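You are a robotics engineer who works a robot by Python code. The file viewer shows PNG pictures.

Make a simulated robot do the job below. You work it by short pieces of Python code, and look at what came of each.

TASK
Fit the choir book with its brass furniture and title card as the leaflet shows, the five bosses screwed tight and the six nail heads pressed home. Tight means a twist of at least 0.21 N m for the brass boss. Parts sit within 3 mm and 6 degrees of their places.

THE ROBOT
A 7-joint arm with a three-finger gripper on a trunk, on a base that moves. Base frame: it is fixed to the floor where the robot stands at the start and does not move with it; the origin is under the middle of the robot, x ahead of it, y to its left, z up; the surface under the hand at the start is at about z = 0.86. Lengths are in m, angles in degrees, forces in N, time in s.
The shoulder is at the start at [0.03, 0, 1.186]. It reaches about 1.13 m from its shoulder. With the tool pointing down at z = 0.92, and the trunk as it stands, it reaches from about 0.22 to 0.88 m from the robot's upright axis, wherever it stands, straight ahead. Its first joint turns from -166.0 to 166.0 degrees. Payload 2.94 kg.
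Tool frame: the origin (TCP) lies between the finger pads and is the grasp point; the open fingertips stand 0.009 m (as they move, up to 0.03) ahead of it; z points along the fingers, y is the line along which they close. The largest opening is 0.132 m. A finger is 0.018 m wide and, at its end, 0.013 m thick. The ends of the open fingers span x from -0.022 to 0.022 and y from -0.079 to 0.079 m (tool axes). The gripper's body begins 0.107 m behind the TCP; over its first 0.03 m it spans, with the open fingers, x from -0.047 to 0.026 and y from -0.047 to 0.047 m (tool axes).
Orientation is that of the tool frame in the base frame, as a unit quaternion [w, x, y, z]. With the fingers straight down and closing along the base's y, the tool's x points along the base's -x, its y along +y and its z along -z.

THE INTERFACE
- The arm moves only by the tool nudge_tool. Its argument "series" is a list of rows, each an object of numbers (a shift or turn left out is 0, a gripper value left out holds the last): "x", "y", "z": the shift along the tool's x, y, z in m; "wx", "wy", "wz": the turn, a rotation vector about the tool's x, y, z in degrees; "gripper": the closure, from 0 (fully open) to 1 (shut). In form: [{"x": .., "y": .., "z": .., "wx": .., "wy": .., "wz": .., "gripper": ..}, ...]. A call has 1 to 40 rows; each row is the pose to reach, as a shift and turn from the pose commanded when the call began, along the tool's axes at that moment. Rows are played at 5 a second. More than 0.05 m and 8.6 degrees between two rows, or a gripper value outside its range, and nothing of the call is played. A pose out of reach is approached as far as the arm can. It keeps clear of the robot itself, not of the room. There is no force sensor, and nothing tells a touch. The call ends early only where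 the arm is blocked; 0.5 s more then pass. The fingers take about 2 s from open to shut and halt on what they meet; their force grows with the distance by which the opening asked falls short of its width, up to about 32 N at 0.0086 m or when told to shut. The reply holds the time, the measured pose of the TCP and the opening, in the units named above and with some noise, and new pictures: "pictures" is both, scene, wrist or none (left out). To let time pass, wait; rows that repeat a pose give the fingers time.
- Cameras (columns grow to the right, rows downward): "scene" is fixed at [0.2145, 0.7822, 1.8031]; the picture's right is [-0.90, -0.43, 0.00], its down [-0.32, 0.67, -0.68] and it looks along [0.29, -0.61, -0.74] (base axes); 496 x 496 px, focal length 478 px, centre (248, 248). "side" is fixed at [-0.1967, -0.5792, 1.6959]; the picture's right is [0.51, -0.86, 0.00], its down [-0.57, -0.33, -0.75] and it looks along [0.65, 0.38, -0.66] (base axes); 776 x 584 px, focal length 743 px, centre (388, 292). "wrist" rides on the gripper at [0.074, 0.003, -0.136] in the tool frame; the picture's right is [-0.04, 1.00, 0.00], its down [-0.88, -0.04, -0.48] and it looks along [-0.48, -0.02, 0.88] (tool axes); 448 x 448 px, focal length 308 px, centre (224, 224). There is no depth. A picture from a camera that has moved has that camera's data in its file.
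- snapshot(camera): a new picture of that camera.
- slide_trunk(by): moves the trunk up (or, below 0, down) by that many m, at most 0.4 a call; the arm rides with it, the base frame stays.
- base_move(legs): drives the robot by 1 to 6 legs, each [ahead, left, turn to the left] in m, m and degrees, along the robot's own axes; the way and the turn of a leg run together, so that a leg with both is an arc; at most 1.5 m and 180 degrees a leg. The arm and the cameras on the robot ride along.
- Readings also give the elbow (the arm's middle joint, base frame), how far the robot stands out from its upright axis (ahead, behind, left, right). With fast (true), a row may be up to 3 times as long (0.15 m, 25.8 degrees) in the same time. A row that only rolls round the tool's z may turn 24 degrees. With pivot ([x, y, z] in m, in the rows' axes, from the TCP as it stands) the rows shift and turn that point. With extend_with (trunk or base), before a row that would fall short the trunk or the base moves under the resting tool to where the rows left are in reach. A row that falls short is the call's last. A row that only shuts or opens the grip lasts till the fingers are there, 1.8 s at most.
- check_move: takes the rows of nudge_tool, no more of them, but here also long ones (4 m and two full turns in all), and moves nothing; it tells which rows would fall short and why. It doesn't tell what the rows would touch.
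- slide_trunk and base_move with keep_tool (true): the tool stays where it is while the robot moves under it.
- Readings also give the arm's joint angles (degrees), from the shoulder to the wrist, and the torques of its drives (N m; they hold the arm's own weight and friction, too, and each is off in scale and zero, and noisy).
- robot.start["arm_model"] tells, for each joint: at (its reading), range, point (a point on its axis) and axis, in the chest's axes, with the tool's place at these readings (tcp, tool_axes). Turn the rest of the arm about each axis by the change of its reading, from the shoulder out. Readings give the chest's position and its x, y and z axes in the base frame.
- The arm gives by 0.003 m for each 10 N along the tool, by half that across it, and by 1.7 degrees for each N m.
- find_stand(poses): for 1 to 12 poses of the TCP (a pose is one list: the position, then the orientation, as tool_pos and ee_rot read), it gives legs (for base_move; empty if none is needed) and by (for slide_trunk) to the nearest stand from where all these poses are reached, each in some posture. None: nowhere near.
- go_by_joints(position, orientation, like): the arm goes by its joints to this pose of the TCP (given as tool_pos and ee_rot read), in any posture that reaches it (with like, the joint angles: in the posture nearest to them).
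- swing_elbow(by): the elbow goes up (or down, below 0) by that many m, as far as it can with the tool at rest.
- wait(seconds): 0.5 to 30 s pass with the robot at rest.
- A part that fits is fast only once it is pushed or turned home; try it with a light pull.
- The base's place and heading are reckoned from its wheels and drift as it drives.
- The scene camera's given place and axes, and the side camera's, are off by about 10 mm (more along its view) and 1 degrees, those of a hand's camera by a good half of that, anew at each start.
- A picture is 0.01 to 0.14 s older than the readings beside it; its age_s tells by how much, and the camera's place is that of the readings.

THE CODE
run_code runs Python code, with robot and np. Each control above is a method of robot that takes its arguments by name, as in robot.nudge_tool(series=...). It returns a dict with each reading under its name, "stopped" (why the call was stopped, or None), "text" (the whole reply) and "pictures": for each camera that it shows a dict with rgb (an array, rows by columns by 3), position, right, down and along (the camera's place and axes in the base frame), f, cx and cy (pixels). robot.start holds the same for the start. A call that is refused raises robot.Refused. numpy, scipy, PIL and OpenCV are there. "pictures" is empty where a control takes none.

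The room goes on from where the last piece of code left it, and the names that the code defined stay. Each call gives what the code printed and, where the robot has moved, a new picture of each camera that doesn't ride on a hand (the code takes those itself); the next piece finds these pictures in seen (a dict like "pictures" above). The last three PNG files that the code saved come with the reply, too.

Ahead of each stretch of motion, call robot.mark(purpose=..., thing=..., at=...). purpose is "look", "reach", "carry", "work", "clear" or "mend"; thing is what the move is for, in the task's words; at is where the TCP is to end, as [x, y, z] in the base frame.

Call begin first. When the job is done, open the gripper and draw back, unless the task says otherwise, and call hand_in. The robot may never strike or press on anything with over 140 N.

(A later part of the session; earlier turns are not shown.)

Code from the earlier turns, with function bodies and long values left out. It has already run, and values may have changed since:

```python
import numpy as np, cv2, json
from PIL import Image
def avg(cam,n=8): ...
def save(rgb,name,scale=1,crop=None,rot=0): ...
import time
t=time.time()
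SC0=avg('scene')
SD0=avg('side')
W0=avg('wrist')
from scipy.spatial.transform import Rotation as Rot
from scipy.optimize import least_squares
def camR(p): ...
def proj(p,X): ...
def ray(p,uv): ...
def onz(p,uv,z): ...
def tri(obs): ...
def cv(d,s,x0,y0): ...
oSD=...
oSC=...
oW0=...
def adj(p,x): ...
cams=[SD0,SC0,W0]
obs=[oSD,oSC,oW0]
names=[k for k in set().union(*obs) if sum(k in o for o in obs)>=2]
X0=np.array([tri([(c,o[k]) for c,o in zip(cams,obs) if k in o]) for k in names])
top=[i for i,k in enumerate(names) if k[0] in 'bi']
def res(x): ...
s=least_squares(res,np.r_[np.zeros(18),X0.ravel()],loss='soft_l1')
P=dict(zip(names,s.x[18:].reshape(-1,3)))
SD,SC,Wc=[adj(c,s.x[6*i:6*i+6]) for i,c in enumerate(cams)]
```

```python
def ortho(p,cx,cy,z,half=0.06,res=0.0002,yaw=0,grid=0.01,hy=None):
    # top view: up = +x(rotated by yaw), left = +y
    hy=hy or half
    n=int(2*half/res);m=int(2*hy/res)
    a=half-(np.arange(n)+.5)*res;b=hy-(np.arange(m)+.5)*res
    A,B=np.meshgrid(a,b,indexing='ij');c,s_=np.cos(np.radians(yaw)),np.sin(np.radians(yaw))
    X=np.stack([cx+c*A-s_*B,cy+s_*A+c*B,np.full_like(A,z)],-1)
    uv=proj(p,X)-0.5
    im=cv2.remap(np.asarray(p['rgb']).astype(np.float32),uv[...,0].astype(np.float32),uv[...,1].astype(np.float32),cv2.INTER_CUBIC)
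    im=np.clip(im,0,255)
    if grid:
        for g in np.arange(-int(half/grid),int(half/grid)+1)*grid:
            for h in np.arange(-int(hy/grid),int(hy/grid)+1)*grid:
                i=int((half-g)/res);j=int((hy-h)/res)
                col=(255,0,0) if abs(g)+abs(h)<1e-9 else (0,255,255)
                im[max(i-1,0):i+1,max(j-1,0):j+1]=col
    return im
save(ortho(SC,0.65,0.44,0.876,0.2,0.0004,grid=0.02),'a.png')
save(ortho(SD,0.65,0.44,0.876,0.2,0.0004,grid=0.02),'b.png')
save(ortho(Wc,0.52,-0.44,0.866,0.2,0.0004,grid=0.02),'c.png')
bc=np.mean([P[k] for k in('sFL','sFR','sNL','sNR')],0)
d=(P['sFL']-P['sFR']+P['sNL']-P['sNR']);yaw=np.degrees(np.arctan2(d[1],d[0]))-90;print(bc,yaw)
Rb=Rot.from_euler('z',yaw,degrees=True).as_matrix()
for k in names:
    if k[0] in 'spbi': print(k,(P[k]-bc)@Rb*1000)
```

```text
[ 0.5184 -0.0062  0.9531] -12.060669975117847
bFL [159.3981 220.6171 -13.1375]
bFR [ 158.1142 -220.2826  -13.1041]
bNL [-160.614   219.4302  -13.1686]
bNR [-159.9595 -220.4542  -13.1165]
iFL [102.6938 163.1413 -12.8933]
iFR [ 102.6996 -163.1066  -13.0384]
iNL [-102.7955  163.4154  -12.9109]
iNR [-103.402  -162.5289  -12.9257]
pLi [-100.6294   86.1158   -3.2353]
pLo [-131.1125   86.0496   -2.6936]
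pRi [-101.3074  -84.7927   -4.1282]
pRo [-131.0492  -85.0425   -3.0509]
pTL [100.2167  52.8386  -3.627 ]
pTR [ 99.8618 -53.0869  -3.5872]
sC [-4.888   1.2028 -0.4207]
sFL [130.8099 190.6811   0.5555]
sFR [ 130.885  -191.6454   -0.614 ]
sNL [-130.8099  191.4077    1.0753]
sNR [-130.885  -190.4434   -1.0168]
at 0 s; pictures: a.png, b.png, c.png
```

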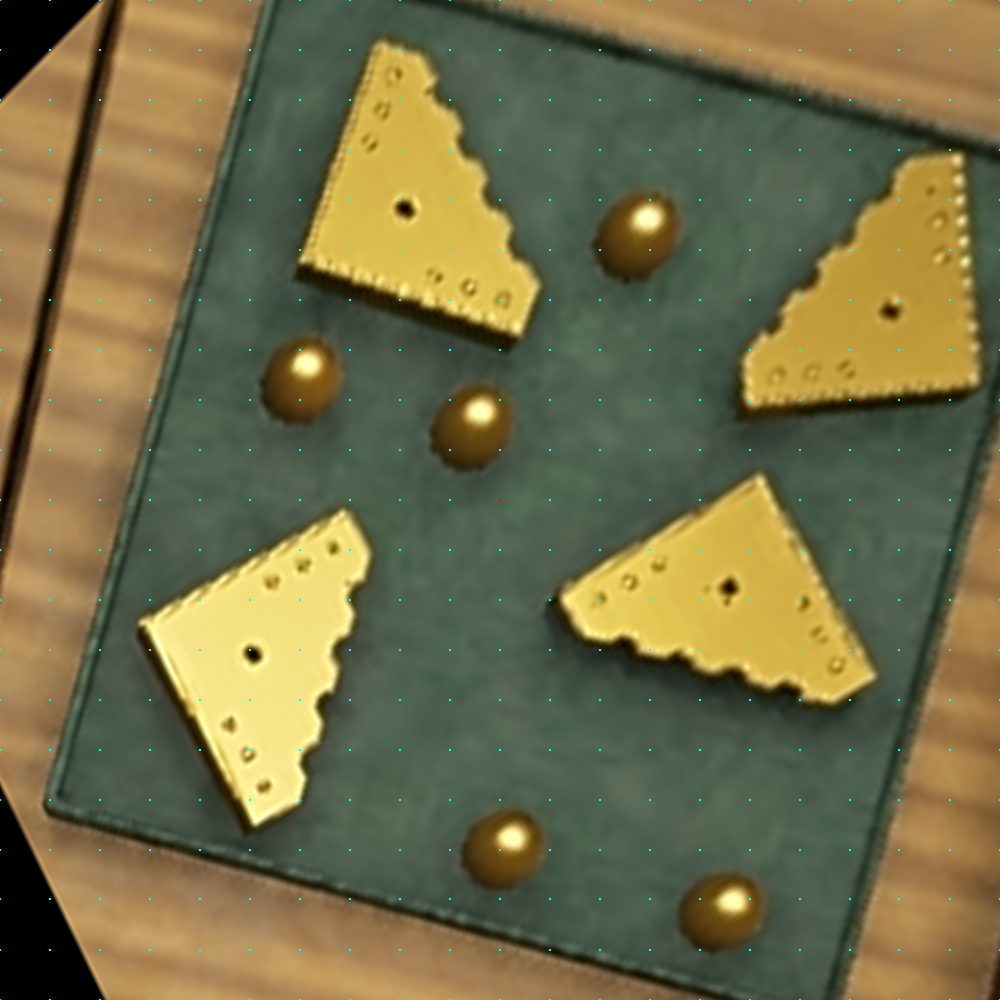

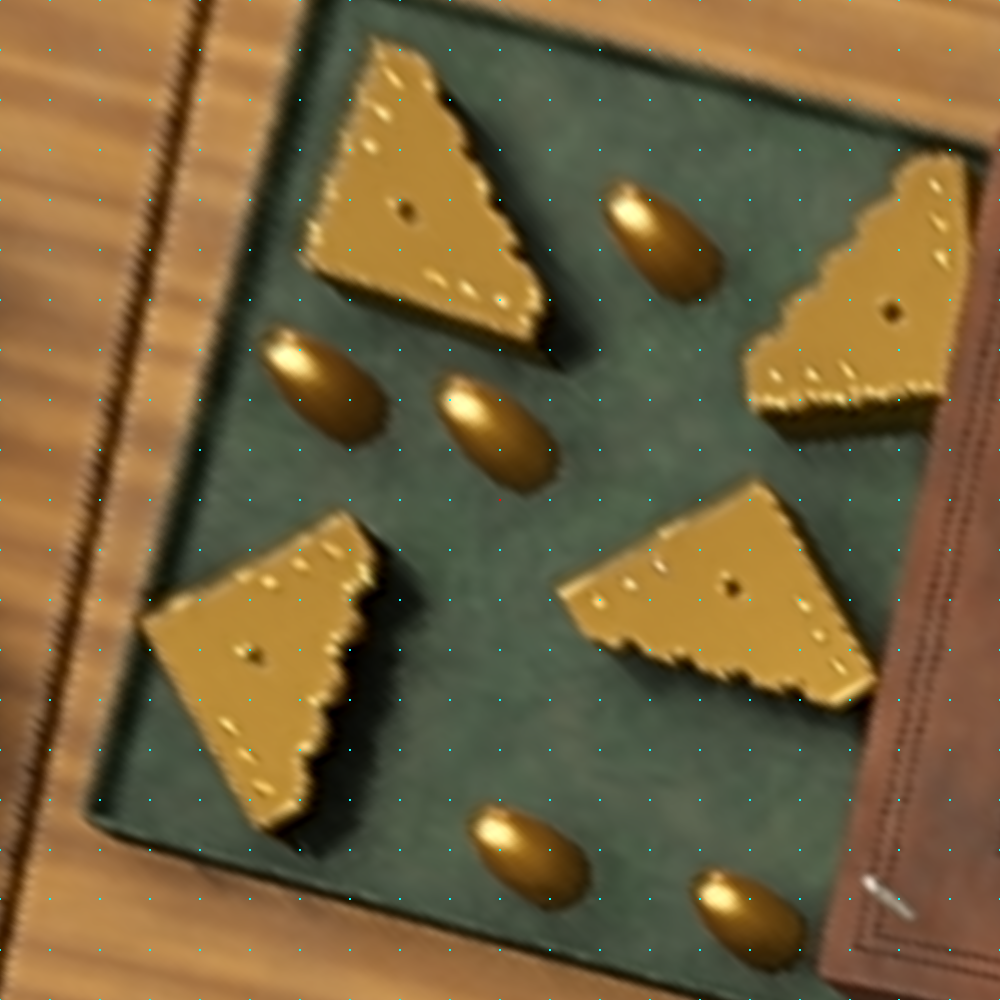

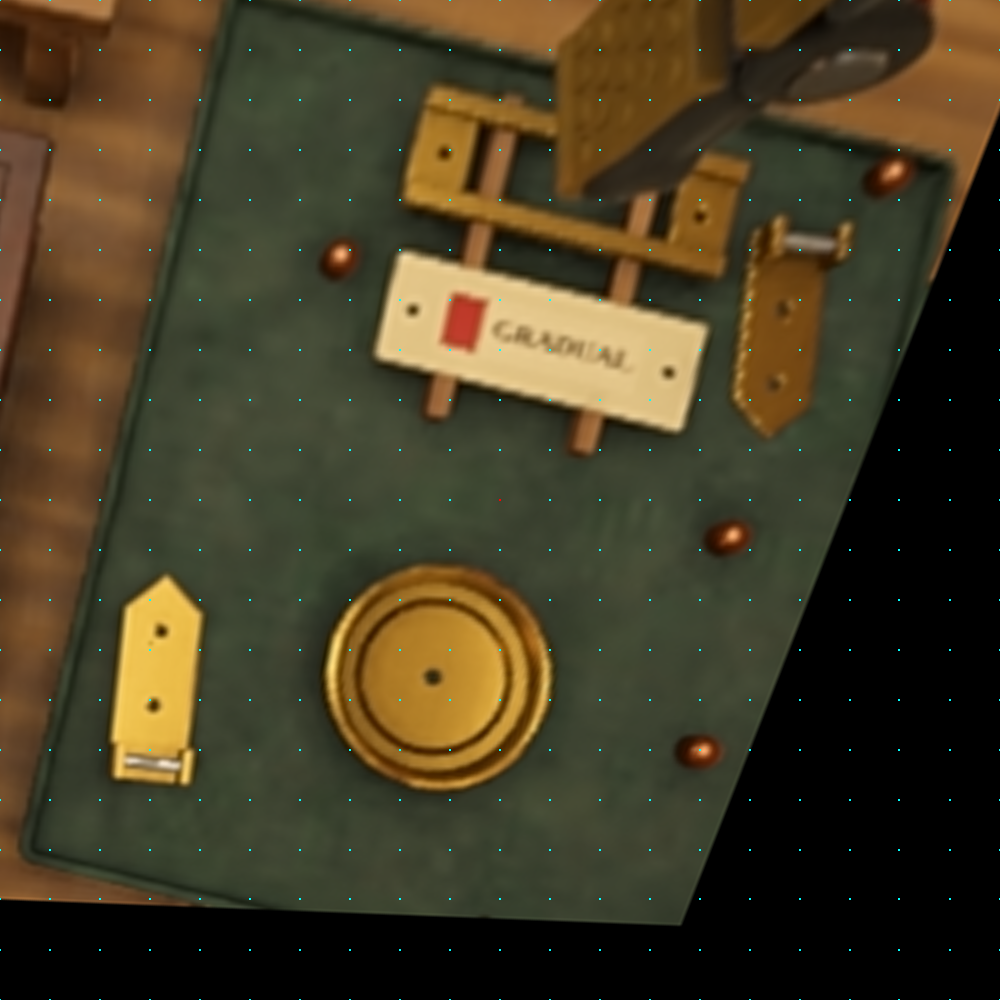

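```python
save(SC0['rgb'],'a.png',4,(230,150,496,496))
save(SD0['rgb'],'b.png',3,(0,180,400,584))
for uv in [(15,208),(150,310),(300,425),(500,575)]: print('edge side',onz(SD,uv,0.86))
for uv in [(437,175),(330,310),(190,490)]: print('edge scene',onz(SC,uv,0.86))
print('leg',onz(SC,(365,328),0),onz(SC,(357,324),0))
lf=dict(tl=((378,12),(81,136)),tr=((579,84),(208,68)),br=((503,264),(250,168)),bl=((325,170),(145,248)))
for k,(a,b) in lf.items(): print(k,tri([(SD,a),(SC,b)]))
def quat_down(yaw):
    R=Rot.from_euler('z',yaw,degrees=True)*Rot.from_matrix(np.diag([-1.,1,-1]));q=R.as_quat();return [q[3],q[0],q[1],q[2]]
for pos in ([0.763,0.483,0.895],[0.763,0.483,0.98],[0.70,0.518,0.89],[0.6486,-0.5957,0.89],[0.6486,-0.5957,0.98],[0.35,-0.165,0.97]):
    print(pos,robot.find_stand(poses=[pos+quat_down(0)])['text'])
```

```text
edge side [0.4583 0.6622 0.86  ]
edge side [0.3761 0.2231 0.86  ]
edge side [ 0.3073 -0.133   0.86  ]
edge side [ 0.2456 -0.4706  0.86  ]
edge scene [ 0.1953 -0.5817  0.86  ]
edge scene [0.3283 0.0723 0.86  ]
edge scene [0.4256 0.5697 0.86  ]
leg [ 0.2536 -0.5511  0.    ] [ 0.2922 -0.556   0.    ]
tl [0.9419 0.1188 1.1937]
tr [ 0.8495 -0.2931  1.1936]
br [ 0.7042 -0.2619  0.9305]
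bl [0.795  0.1511 0.9307]
[0.763, 0.483, 0.895] legs: [[0.15, 0.15, 0.0]]
by: 0.0
[0.763, 0.483, 0.98] legs: [[0.15, 0.15, 0.0]]
by: 0.0
[0.7, 0.518, 0.89] legs: [[0.15, 0.15, 0.0]]
by: 0.0
[0.6486, -0.5957, 0.89] legs: [[0.075, -0.15, 0.0]]
by: 0.0
[0.6486, -0.5957, 0.98] legs: [[0.075, -0.15, 0.0]]
by: 0.0
[0.35, -0.165, 0.97] legs: []
by: 0.0
at 0 s; pictures: scene, side, a.png, b.png
```

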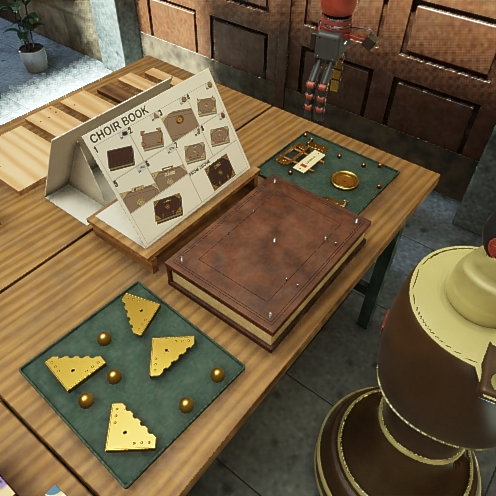

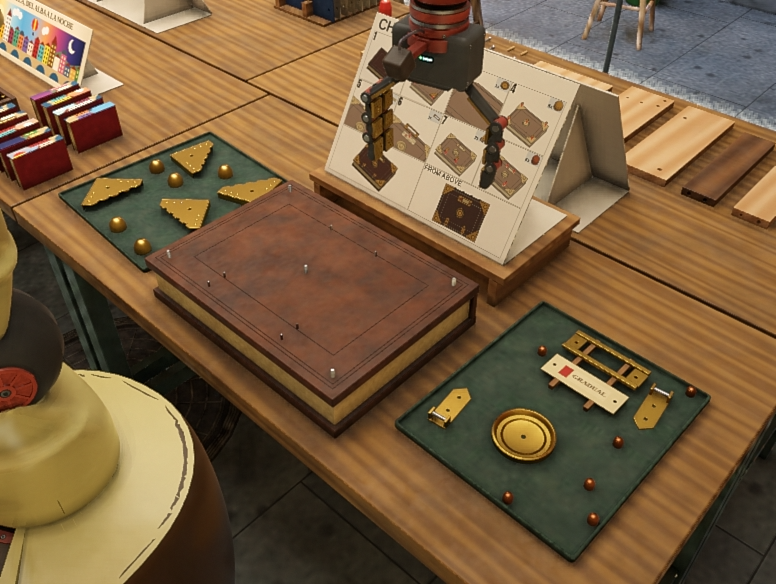

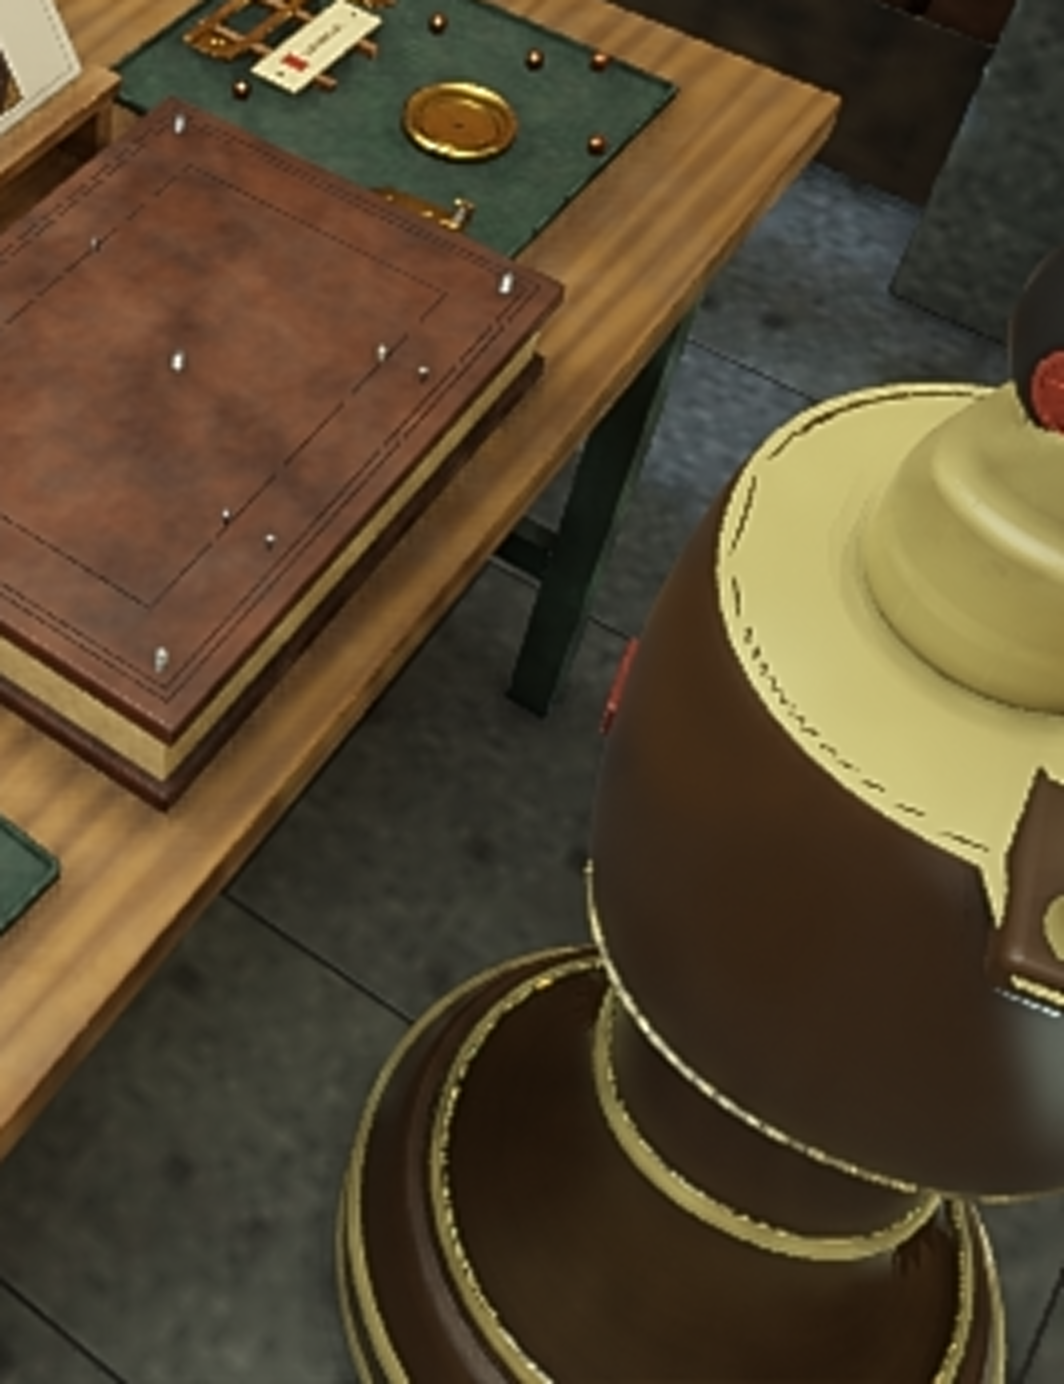

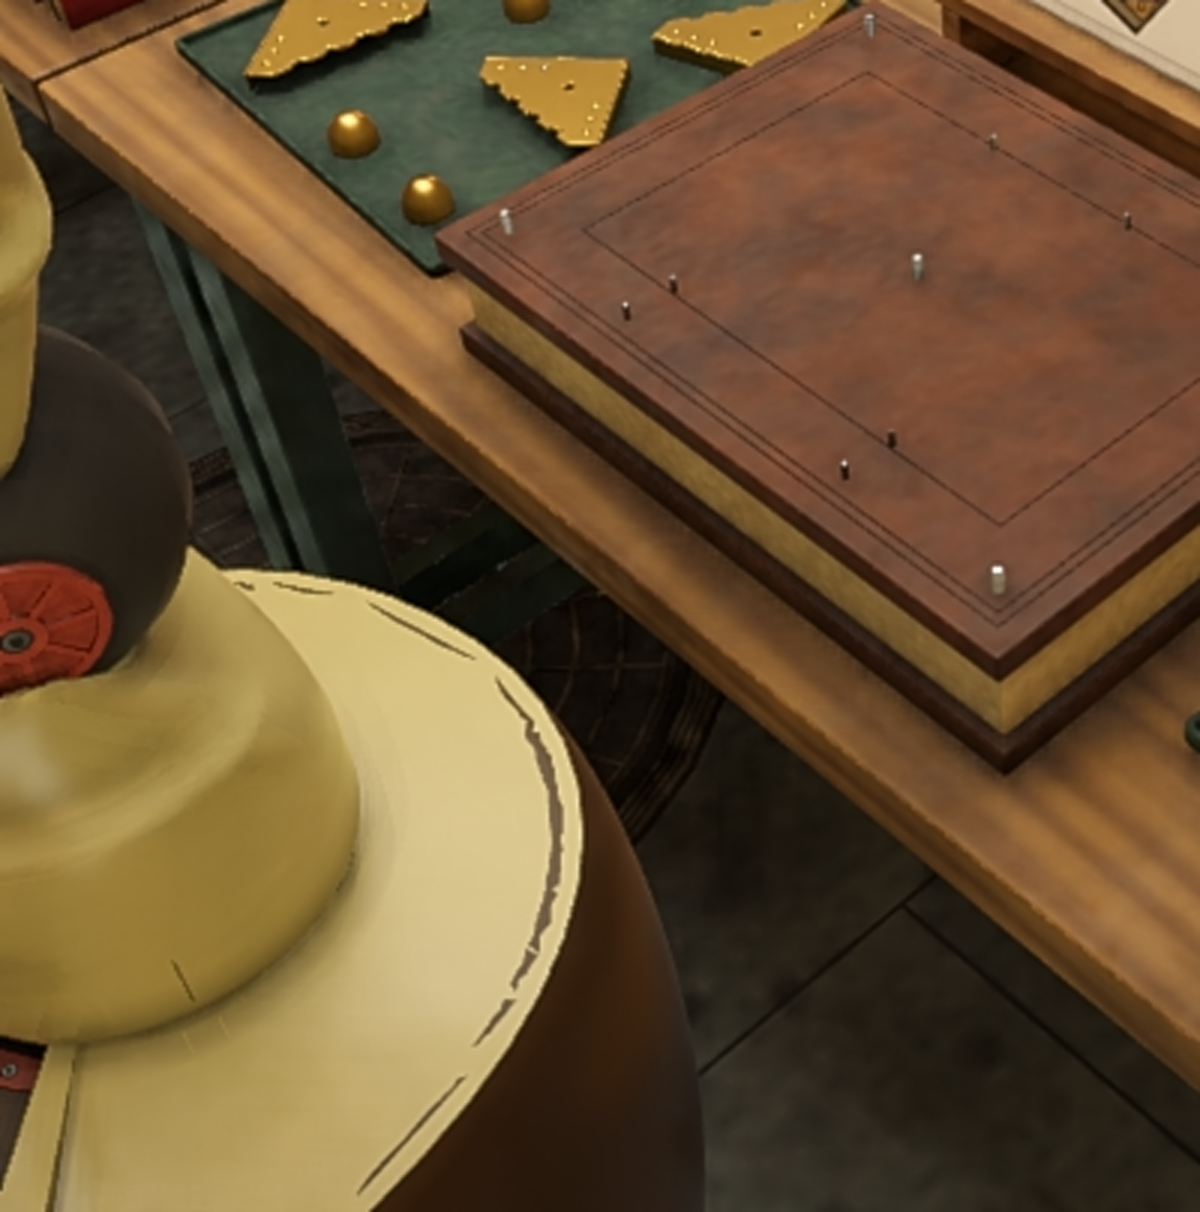

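```python
for p,uv in ((SC,(378,365)),(SC,(382,325)),(SD,(234,565)),(SD,(225,495))):
    d=ray(p,uv);o=p['position'];n=np.cross(d,[0,0,1]);n/=np.linalg.norm(n);t=-(o[:2]@d[:2])/(d[:2]@d[:2]);print('radius',abs(o@n),'z',(o+t*d)[2])
for i in range(6):
    r=robot.snapshot(camera='wrist');p=r['pictures']['wrist'];print(p['position'],p['right'],p['down'],p['along'],p['age_s'],[k for k in r])
def Rdown(yaw): return Rot.from_euler('z',yaw,degrees=True).as_matrix()@np.diag([-1.,1,-1])
def q2R(q): return Rot.from_quat([q[1],q[2],q[3],q[0]]).as_matrix()
def row(p0,R0,p,R,g=None):
    d=R0.T@(np.asarray(p)-p0);w=Rot.from_matrix(R0.T@R).as_rotvec(degrees=True)
    r=dict(x=float(d[0]),y=float(d[1]),z=float(d[2]),wx=float(w[0]),wy=float(w[1]),wz=float(w[2]))
    if g is not None: r['gripper']=float(g)
    return r
p0=np.array(robot.start['tool_pos']);R0=q2R(robot.start['ee_rot'])
for dx in (0,0.03,0.055):
  for pos in ([0.763,0.483,0.895],[0.763,0.483,1.0],[0.6486,-0.5957,0.89]):
    pp=np.array(pos)-[dx,0,0]
    print(dx,pos,robot.check_move(series=[row(p0,R0,[0.55,pp[1]*0.8,1.05],Rdown(0)),row(p0,R0,pp,Rdown(0))])['text'])
```

```text
radius 0.17431623928933995 z 0.5887565883564687
radius 0.20256973783622007 z 0.777022702109605
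radius 0.18875340349109973 z 0.6992569131431225
radius 0.20035651656915818 z 0.8748241165062135
[ 0.4251 -0.2261  1.3592] [0.0412 0.9992 0.0004] [ 0.8797 -0.0365  0.474 ] [ 0.4737 -0.0191 -0.8805] 0.018 ['stopped', 'text', 'taken', 'pictures']
[ 0.4251 -0.2261  1.3592] [0.0412 0.9992 0.0004] [ 0.8797 -0.0365  0.474 ] [ 0.4737 -0.0191 -0.8805] 0.018 ['stopped', 'text', 'taken', 'pictures']
[ 0.4251 -0.2261  1.3592] [0.0412 0.9992 0.0004] [ 0.8797 -0.0365  0.474 ] [ 0.4737 -0.0191 -0.8805] 0.018 ['stopped', 'text', 'taken', 'pictures']
[ 0.4251 -0.2261  1.3592] [0.0412 0.9992 0.0004] [ 0.8797 -0.0365  0.474 ] [ 0.4737 -0.0191 -0.8805] 0.018 ['stopped', 'text', 'taken', 'pictures']
[ 0.4251 -0.2261  1.3592] [0.0412 0.9992 0.0004] [ 0.8797 -0.0365  0.474 ] [ 0.4737 -0.0191 -0.8805] 0.018 ['stopped', 'text', 'taken', 'pictures']
[ 0.4251 -0.2261  1.3592] [0.0412 0.9992 0.0004] [ 0.8797 -0.0365  0.474 ] [ 0.4737 -0.0191 -0.8805] 0.018 ['stopped', 'text', 'taken', 'pictures']
0 [0.763, 0.483, 0.895] would fall short: row 2 (row 2: the arm is stretched; short by 0.013 m and 0.0 degrees; no clear posture reaches the last pose from here; it does with the base 0.1 m ahead and 0.0 to the left; it does with the tool turned by [21.0, -21.0, 0.0] degrees about the base axes; with extend_with the robot looks for a place from which the rows are in reach)
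0 [0.763, 0.483, 1.0] would fall short: row 2 (row 2: the arm is stretched; short by 0.016 m and 0.0 degrees; no clear posture reaches the last pose from here; it does with the base 0.1 m ahead and 0.0 to the left; it does with the tool turned by [21.0, -21.0, 0.0] degrees about the base axes; with extend_with the robot looks for a place from which the rows are in reach)
0 [0.6486, -0.5957, 0.89] every row is in reach
0.03 [0.763, 0.483, 0.895] every row is in reach
0.03 [0.763, 0.483, 1.0] every row is in reach
0.03 [0.6486, -0.5957, 0.89] every row is in reach
0.055 [0.763, 0.483, 0.895] every row is in reach
0.055 [0.763, 0.483, 1.0] every row is in reach
0.055 [0.6486, -0.5957, 0.89] every row is in reach
at 0 s; pictures: scene, side
```

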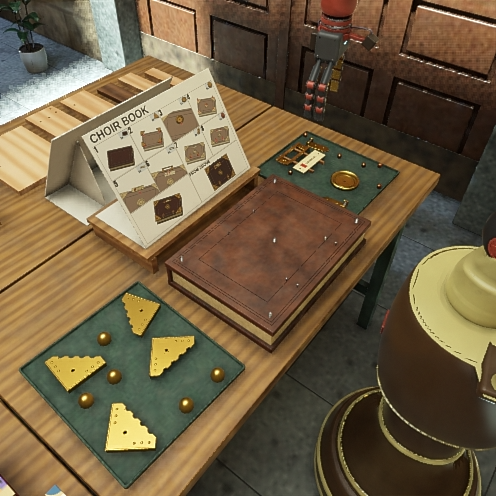

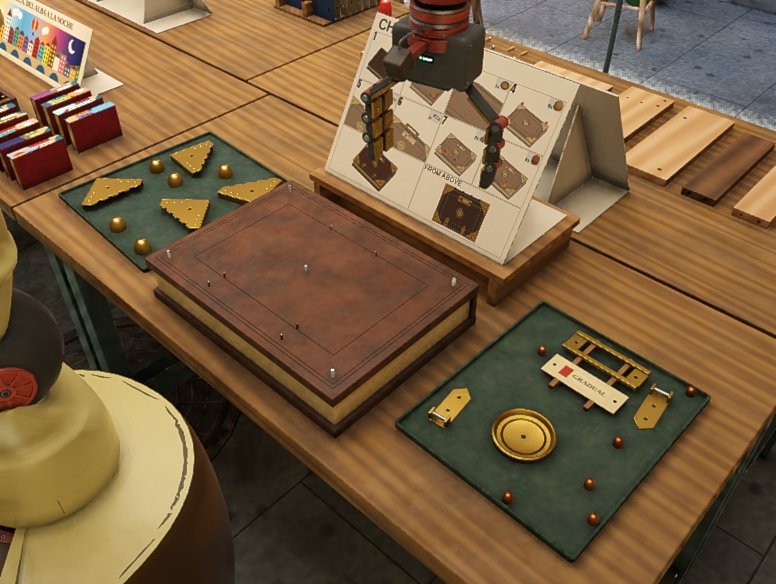

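```python
from scipy.spatial.transform import Slerp
class S: pass
st=S(); st.log=[]; st.views=[]
def take(r):
    st.r=r; st.p=np.array(r['tool_pos']); st.R=q2R(r['ee_rot']); st.w=r['grip_width']; st.j=np.array(r['joint angles']); st.tq=np.array(r['joint torques'])
def yawof(R): return float(np.degrees(np.arctan2(-R[1,0],-R[0,0])))
def show(tag=''):
    e=Rot.from_matrix(st.R@st.Rc.T).as_rotvec(degrees=True)
    print(tag,'t',st.r['time'],'p',st.p,'yaw %.2f'%yawof(st.R),'err mm',np.round((st.p-st.pc)*1000,2),'deg',np.round(e,2),'w',st.w,'| j',st.j,'tq',st.tq,st.r['stopped'] or '')
def G(w): return float(np.clip(1-w/0.132,0,1))
def play(poses,pic=None,tag=''):
    # poses: list of (p,R,g) commanded
    rows=[row(st.pc,st.Rc,p,R,g) for p,R,g in poses]
    kw={} if pic is None else dict(pictures=pic)
    r=robot.nudge_tool(series=rows,**kw)
    st.pc=np.array(poses[-1][0],float); st.Rc=poses[-1][1]
    for _,_,g in poses:
        if g is not None: st.g=g
    take(r); st.log.append((st.pc.copy(),st.Rc.copy(),st.g,{k:v for k,v in r.items() if k!='pictures'})); show(tag)
    if r['stopped']: print(r['text'])
    return r
def path(wps,step=0.04,dyaw=8.2,g=None,gspan=(0,1),blend=0.03,ease=True,n=None,yspan=(0,1)):
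    # wps: positions, last is (pos); yaw target separately in st.ty
    pts=[st.pc]+[np.array(w,float) for w in wps]
    dense=[pts[0]]
    for i in range(1,len(pts)-1):
        a,b,c=pts[i-1],pts[i],pts[i+1]
        la,lc=np.linalg.norm(a-b),np.linalg.norm(c-b)
        u=b+(a-b)/max(la,1e-9)*min(blend,la*.5);v=b+(c-b)/max(lc,1e-9)*min(blend,lc*.5)
        for t in np.linspace(0,1,12): dense.append((1-t)**2*u+2*t*(1-t)*b+t*t*v)
    dense.append(pts[-1]);dense=np.array(dense)
    s=np.r_[0,np.cumsum(np.linalg.norm(np.diff(dense,axis=0),axis=1))]
    return dense,s
def go(wps,yaw=None,g=None,step=0.04,gspan=(0,1),yspan=(0,1),blend=0.04,pic=None,tag='',nmin=1,hold=0,tilt=None,dry=False):
    dense,s=path(wps,blend=blend);L=s[-1]
    y0=st.yaw;y1=y0 if yaw is None else yaw
    T0=st.tilt;T1=T0 if tilt is None else np.array(tilt,float)
    n=max(nmin,int(np.ceil(L/step)),1)
    while True:
        w=np.ones(n)
        if n>=4: w[0]=.6;w[-1]=.5
        if n>=8: w[-2]=.8
        f=np.cumsum(w)/w.sum()
        fy=np.clip((f-yspan[0])/(yspan[1]-yspan[0]),0,1)
        if np.max(np.diff(np.r_[0,f]))*L<=step*1.001 and np.max(np.diff(np.r_[0,fy]))*abs(y1-y0)<=8.3: break
        n+=1
    poses=[]
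    for fi,fyi in zip(f,fy):
        p=np.array([np.interp(fi*L,s,dense[:,k]) for k in range(3)]) if L>1e-9 else dense[-1]
        gi=None if g is None else st.g+(g-st.g)*float(np.clip((fi-gspan[0])/(gspan[1]-gspan[0]),0,1))
        poses.append((p,Rot.from_rotvec(T0+(T1-T0)*fi,degrees=True).as_matrix()@Rdown(y0+(y1-y0)*fyi),gi))
    poses+= [poses[-1]]*hold
    if dry: return robot.check_move(series=[row(st.pc,st.Rc,*q) for q in poses])['text'],len(poses)
    assert len(poses)<=40,len(poses)
    r=play(poses,pic,tag); st.yaw=y1; st.tilt=T1
    return r
def wview(name):
    p=robot.snapshot(camera='wrist')['pictures']['wrist']
    v=dict(p);v['tp']=st.p.copy();v['tR']=st.R.copy();v['w']=st.w;v['name']=name;v['pc']=st.pc.copy();v['Rc']=st.Rc.copy();v['j']=st.j.copy()
    V[name]=v;return v
V={}
robot.mark(purpose='reach',thing='corner plate',at=[0.607,0.35,0.90])
r=robot.base_move(legs=[[0.05,0,0]]);print(r['text'])
take(r);st.pc=st.p.copy();st.Rc=st.R.copy();st.g=0.;st.yaw=yawof(st.R);st.tilt=Rot.from_matrix(st.R@Rdown(st.yaw).T).as_rotvec(degrees=True)
v=wview('v1')
go([[0.535,0.03,1.15]],yaw=32,g=G(0.118),tilt=[0,0,0],step=0.048)
v=wview('v2')
save(V['v1']['rgb'],'a.png',2);save(v['rgb'],'b.png',2)
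```

```text
time: 1.7
tool_pos: [0.5462, -0.2297, 1.2233]
ee_rot: [-0.001, 0.0, 1.0, 0.0]
grip_width: 0.1319
joint angles: [26.3, 2.7, 14.9, 94.5, 0.1, 67.8, -26.3]
joint torques: [1.27, -16.7, -23.29, -10.54, 0.12, 0.06, -0.02]
elbow: [0.1861, -0.0508, 1.6117]
trunk travel left (down, up): [-0.25, 0.29]
robot x, y, heading: [0.0472, 0.0024, -0.3]
stands out: [0.556, 0.285, 0.273, 0.318]
chest position: [0.0529, -0.0009, 1.1857]
chest axes: [[1.0, -0.0002, -0.0033], [0.0002, 1.0, 0.0005], [0.0033, -0.0005, 1.0]]
 t 3.7 p [0.5347 0.0312 1.1495] yaw 32.05 err mm [-0.3  1.2 -0.5] deg [-0.25  0.05  0.05] w 0.1176 | j [ -3.9  -4.8  21.1 107.   -0.2  56.6 -27.9] tq [  1.04 -13.52 -22.33 -10.05  -0.01   0.15   0.06]
at 4 s; pictures: scene, side, a.png, b.png
```

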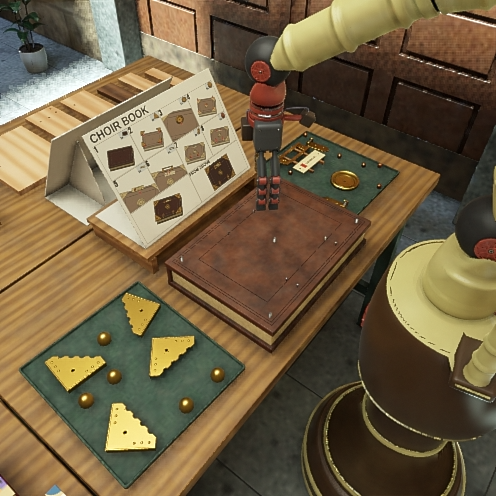

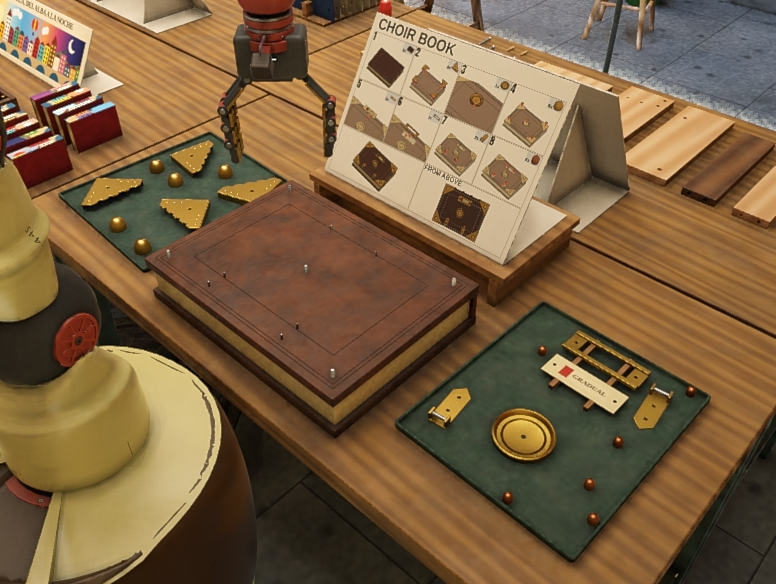

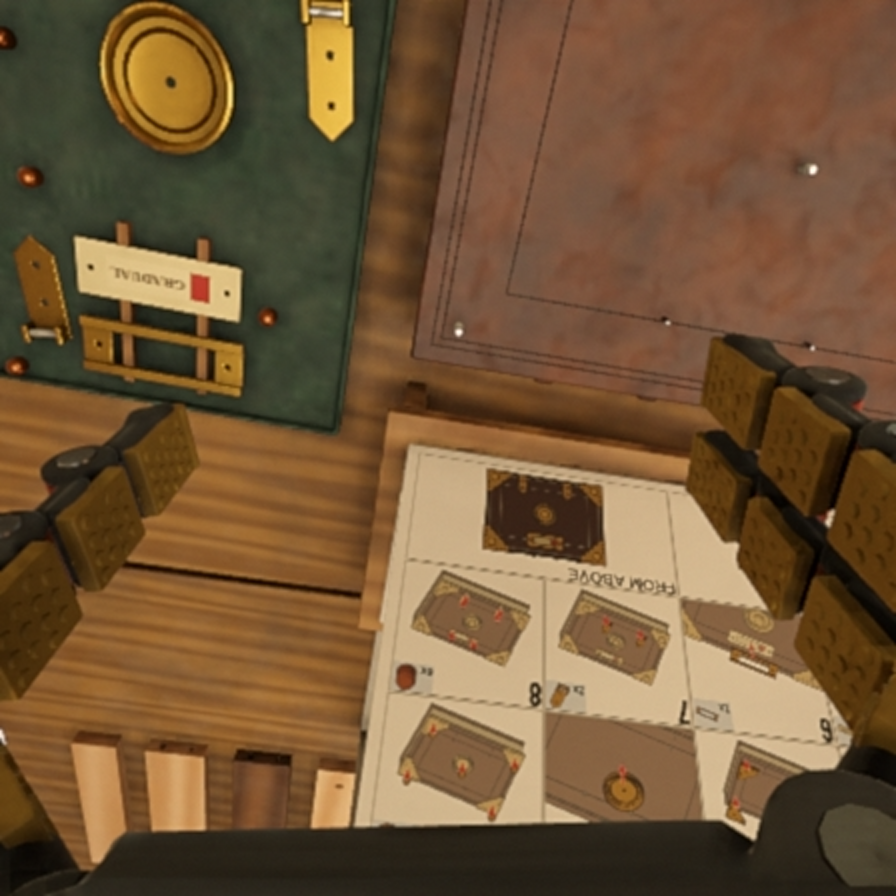

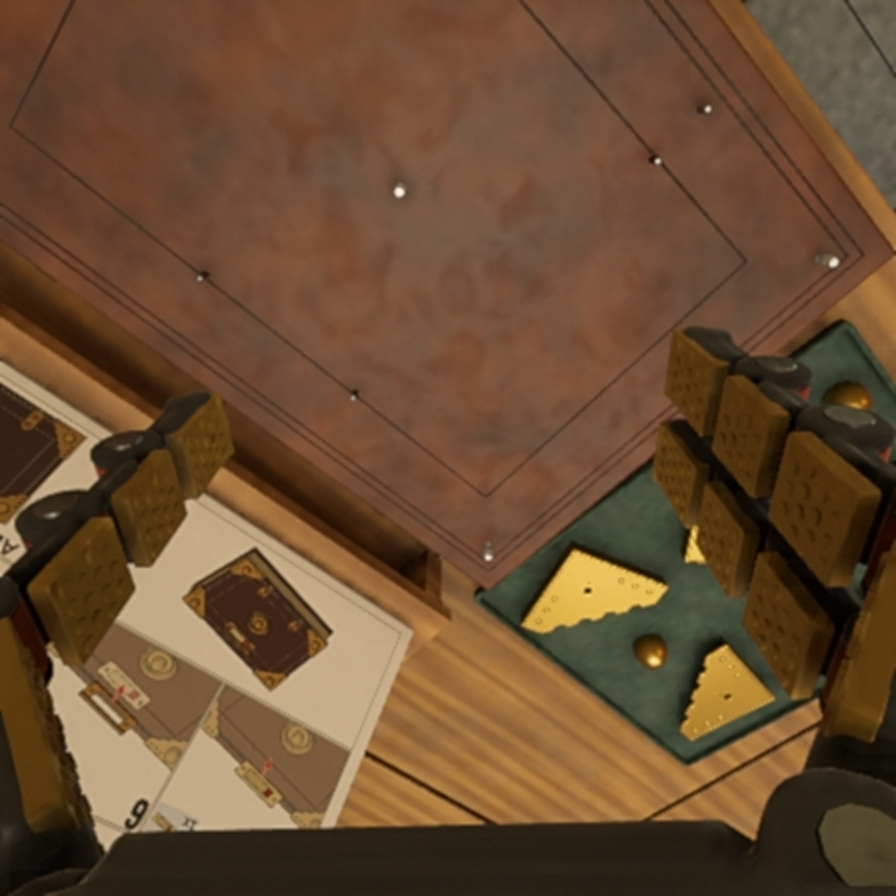

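```python
save(seen['side']['rgb'],'a.png',5,(320,0,590,275))
save(V['v2']['rgb'],'b.png',6,(0,170,220,420),2)
go([[0.60,0.30,1.06],[0.612,0.345,0.985]],yaw=75.3,g=G(0.104),step=0.048)
v=wview('v3');save(v['rgb'],'c.png',2)
```

```text
t 7.4 p [0.6124 0.3473 0.9863] yaw 75.46 err mm [0.4 2.3 1.3] deg [0.   0.   0.16] w 0.1041 | j [-33.2  25.5  23.6  82.7  -0.2  47.8 -42.1] tq [  0.4  -25.61 -27.73  -8.93   0.04   0.31   0.  ]
at 7 s; pictures: scene, side, a.png, b.png, c.png
```

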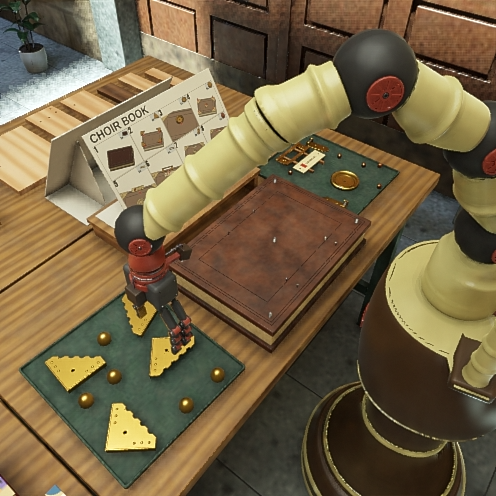

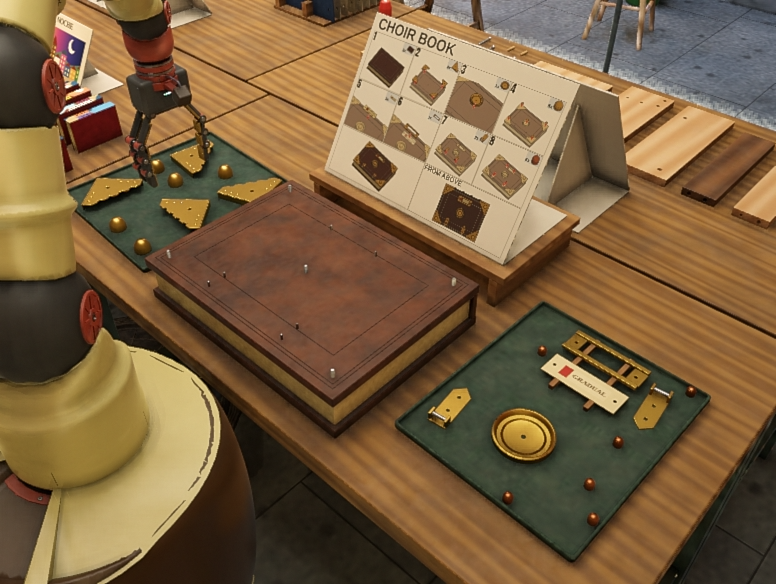

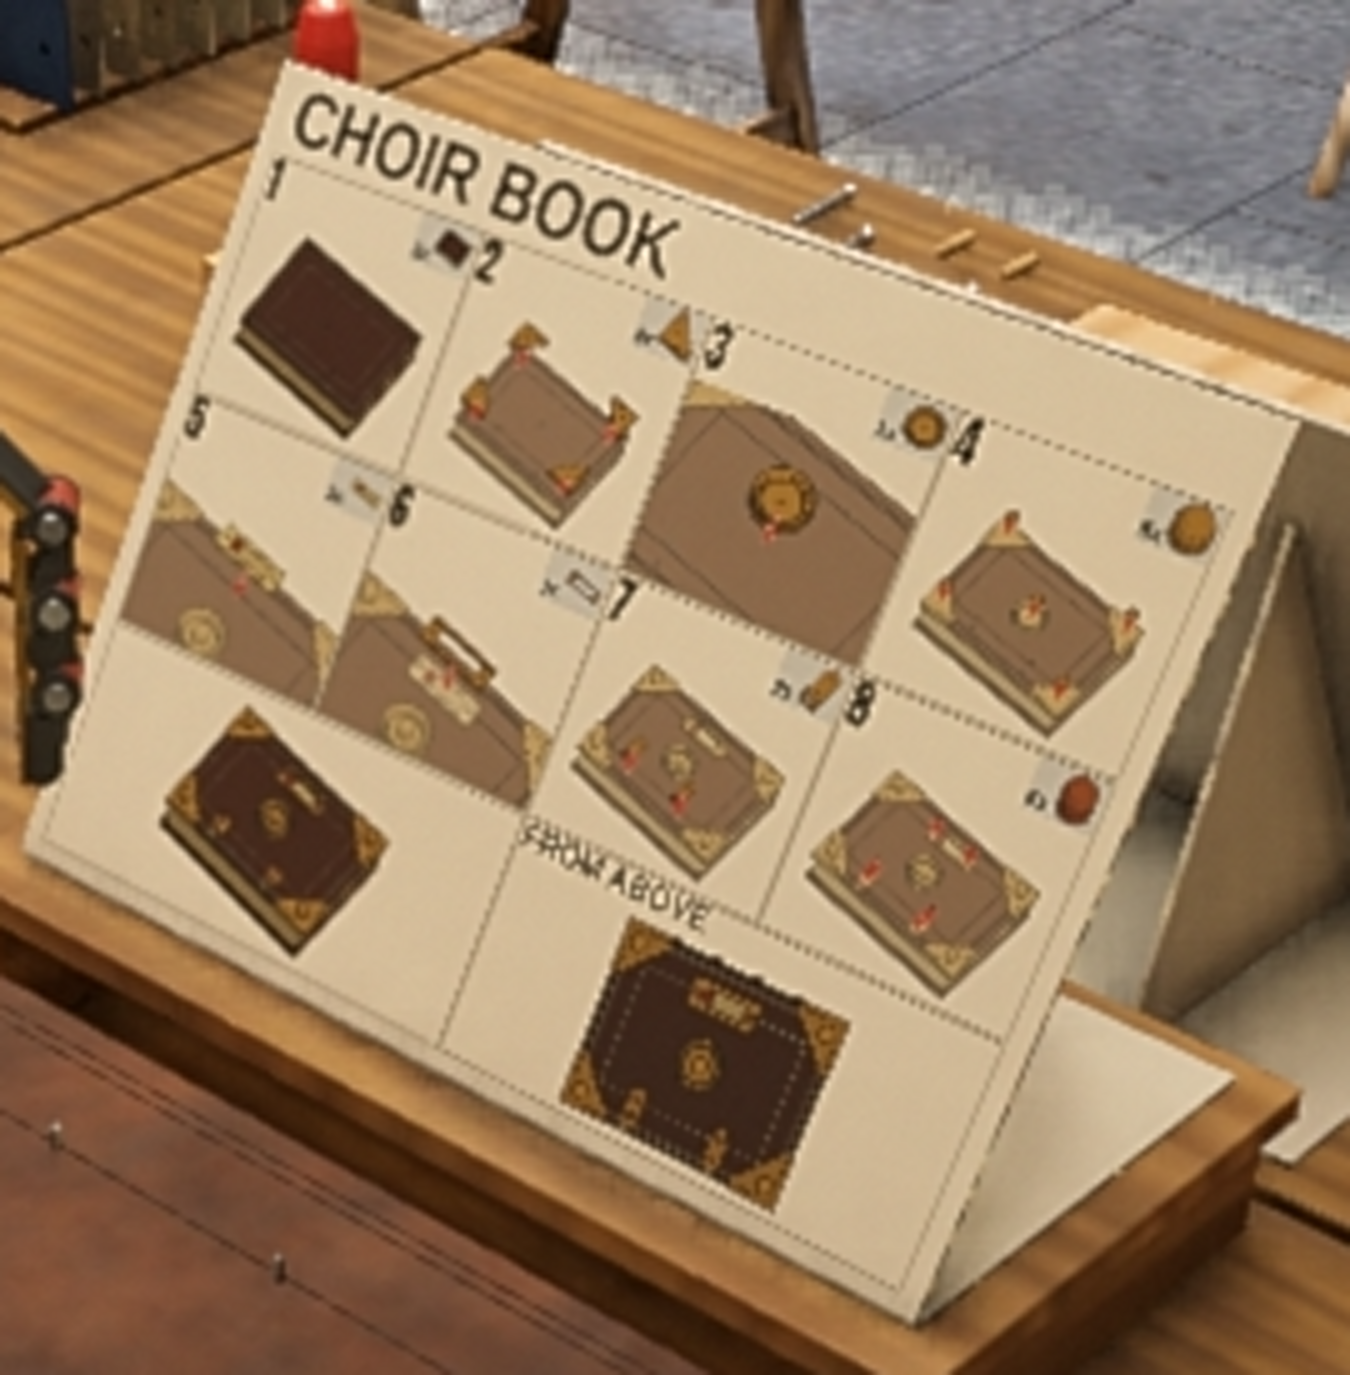

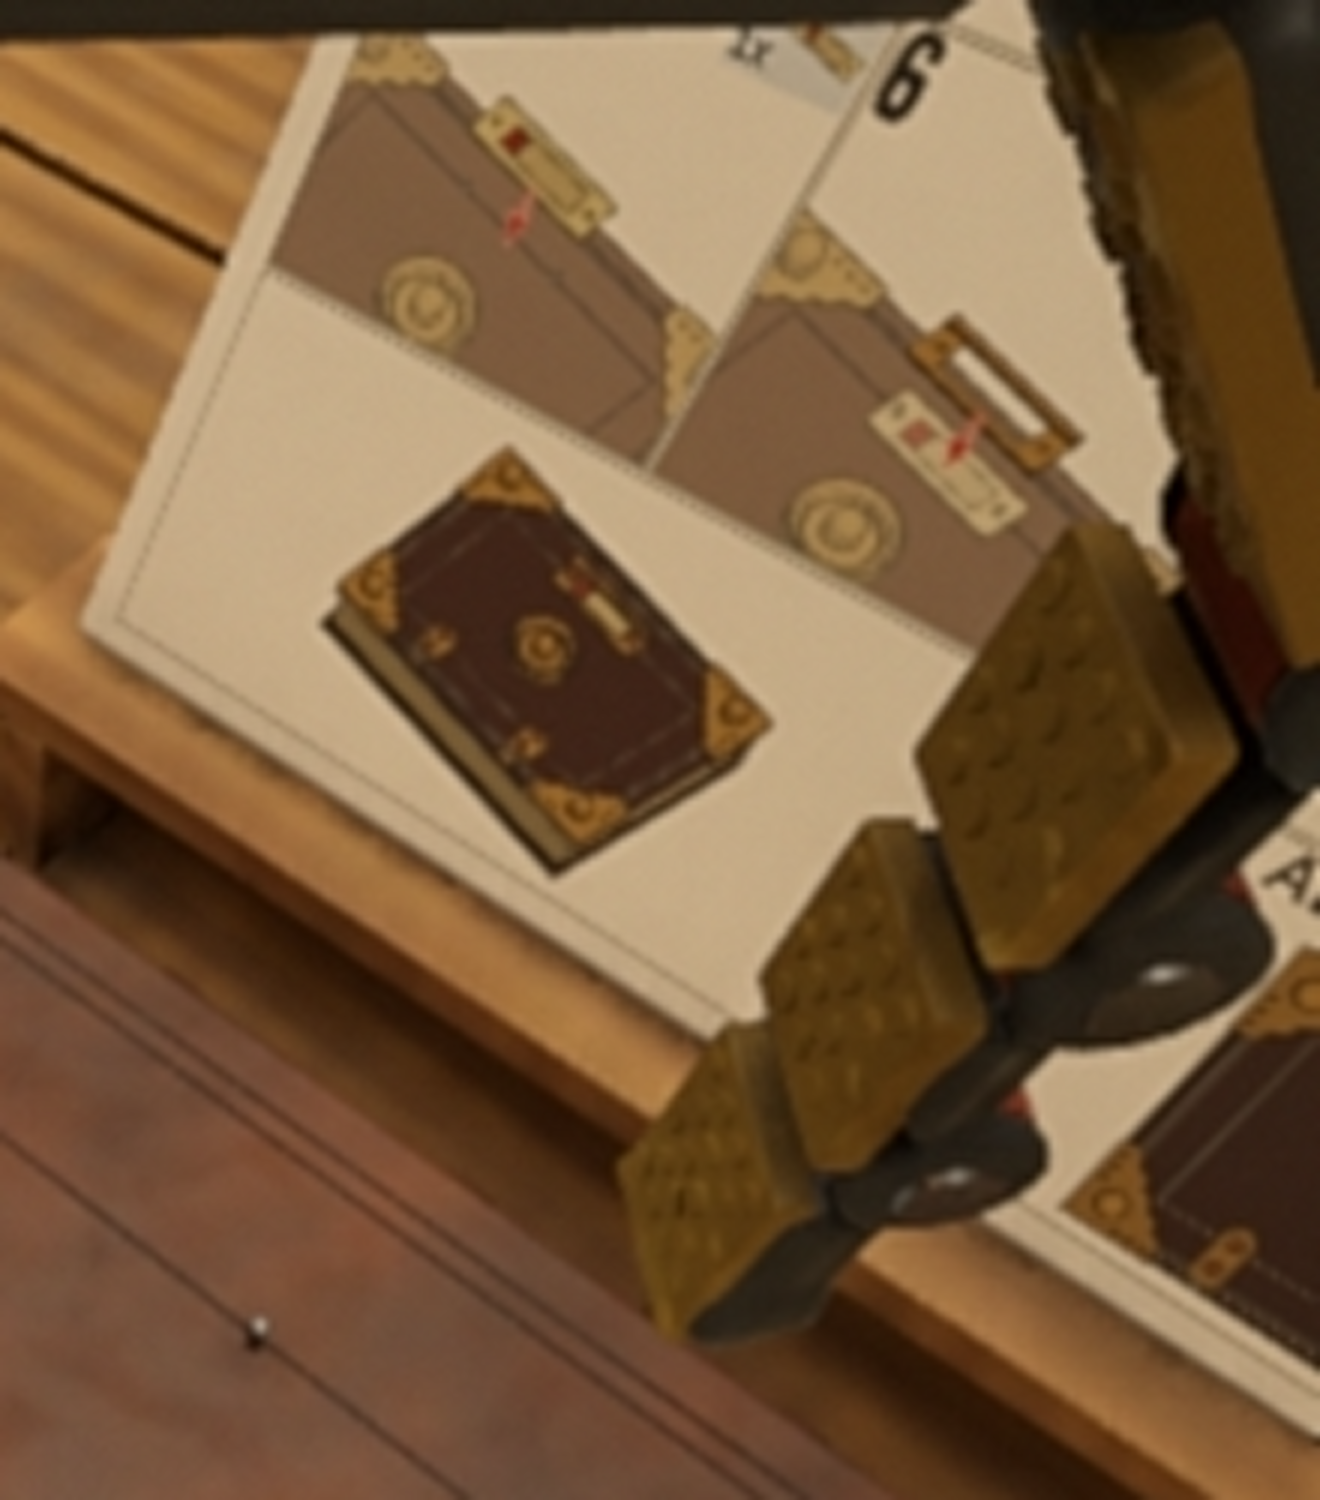

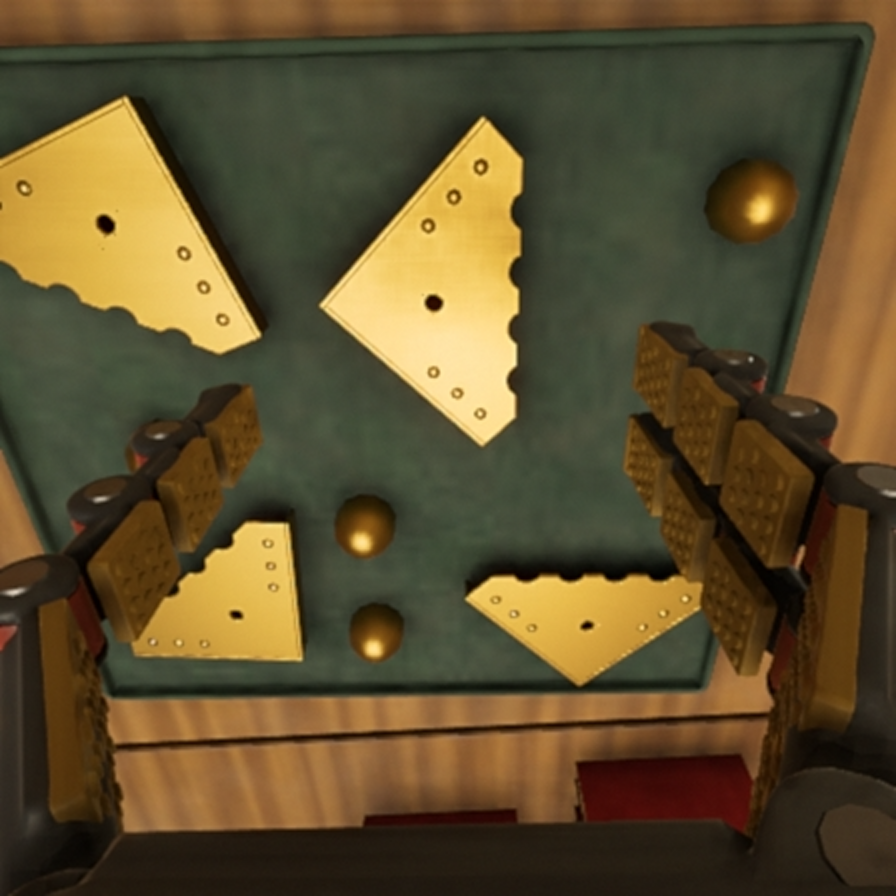

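```python
def crop(p,x0,y0,w,h,s,gain=1.,marks=(),grid=10):
    a=np.asarray(p['rgb']).astype(np.float32)
    M=np.array([[1/s,0,x0+0.5/s-0.5],[0,1/s,y0+0.5/s-0.5]])
    a=cv2.warpAffine(a,M,(int(w*s),int(h*s)),flags=cv2.INTER_CUBIC|cv2.WARP_INVERSE_MAP)
    if gain!=1: a=255*(np.clip(a,0,255)/255)**(1/gain)
    a=np.clip(a,0,255).astype(np.uint8).copy()
    if grid:
        for x in range(int(np.ceil(x0/grid))*grid,int(x0+w),grid):
            cv2.line(a,(int((x-x0)*s),0),(int((x-x0)*s),6),(0,255,255),1);cv2.putText(a,str(x),(int((x-x0)*s)-12,18),0,0.4,(0,255,255),1)
        for y in range(int(np.ceil(y0/grid))*grid,int(y0+h),grid):
            cv2.line(a,(0,int((y-y0)*s)),(6,int((y-y0)*s)),(0,255,255),1);cv2.putText(a,str(y),(8,int((y-y0)*s)+4),0,0.4,(0,255,255),1)
    for m in marks:
        col=m[2] if len(m)>2 else (0,255,0)
        if np.isfinite(m[0]) and abs(m[0])<5000 and abs(m[1])<5000:
            cv2.circle(a,(int(round(((m[0]-x0)*s-.5)*8)),int(round(((m[1]-y0)*s-.5)*8))),16,col,-1,cv2.LINE_AA,3)
    return a
def nomcam():
    v=V['v3'];R=v['tR'].T@camR(v);t=v['tR'].T@(v['position']-v['tp']);return t,R
HE0=[np.mean([V[k]['tR'].T@(V[k]['position']-V[k]['tp']) for k in V],0),nomcam()[1]]
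for k in V: print(V[k]['tR'].T@(V[k]['position']-V[k]['tp']),Rot.from_matrix(V[k]['tR'].T@camR(V[k])).as_rotvec(degrees=True))
def toolcam(he,base=None):
    q=dict(f=308.2,cx=224.,cy=224.,position=he[0]);q['right'],q['down'],q['along']=he[1].T;return q
tc=toolcam(HE0)
mk=[proj(tc,[x,-.066,.009]) for x in(-.009,.009)]+[proj(tc,[x,.066,.009]) for x in(-.022,-.004,.004,.022)]
save(np.hstack([crop(V['v1'],0,190,110,170,6,1.6,mk),crop(V['v1'],338,160,110,170,6,1.6,mk)]),'a.png')
save(np.hstack([crop(V['v3'],35,180,110,160,6,1.6),crop(V['v3'],305,150,110,160,6,1.6)]),'b.png')
save(np.hstack([crop(V['v2'],10,185,110,160,6,1.6),crop(V['v2'],320,155,110,160,6,1.6)]),'c.png')
```

```text
[ 0.0725  0.0032 -0.1365] [-22.0322 -22.7869  90.4383]
[ 0.0733  0.0008 -0.1369] [-21.8966 -22.8809  90.5096]
[ 0.0728  0.0036 -0.1366] [-21.7811 -23.0163  90.3955]
at 7 s; pictures: a.png, b.png, c.png
```

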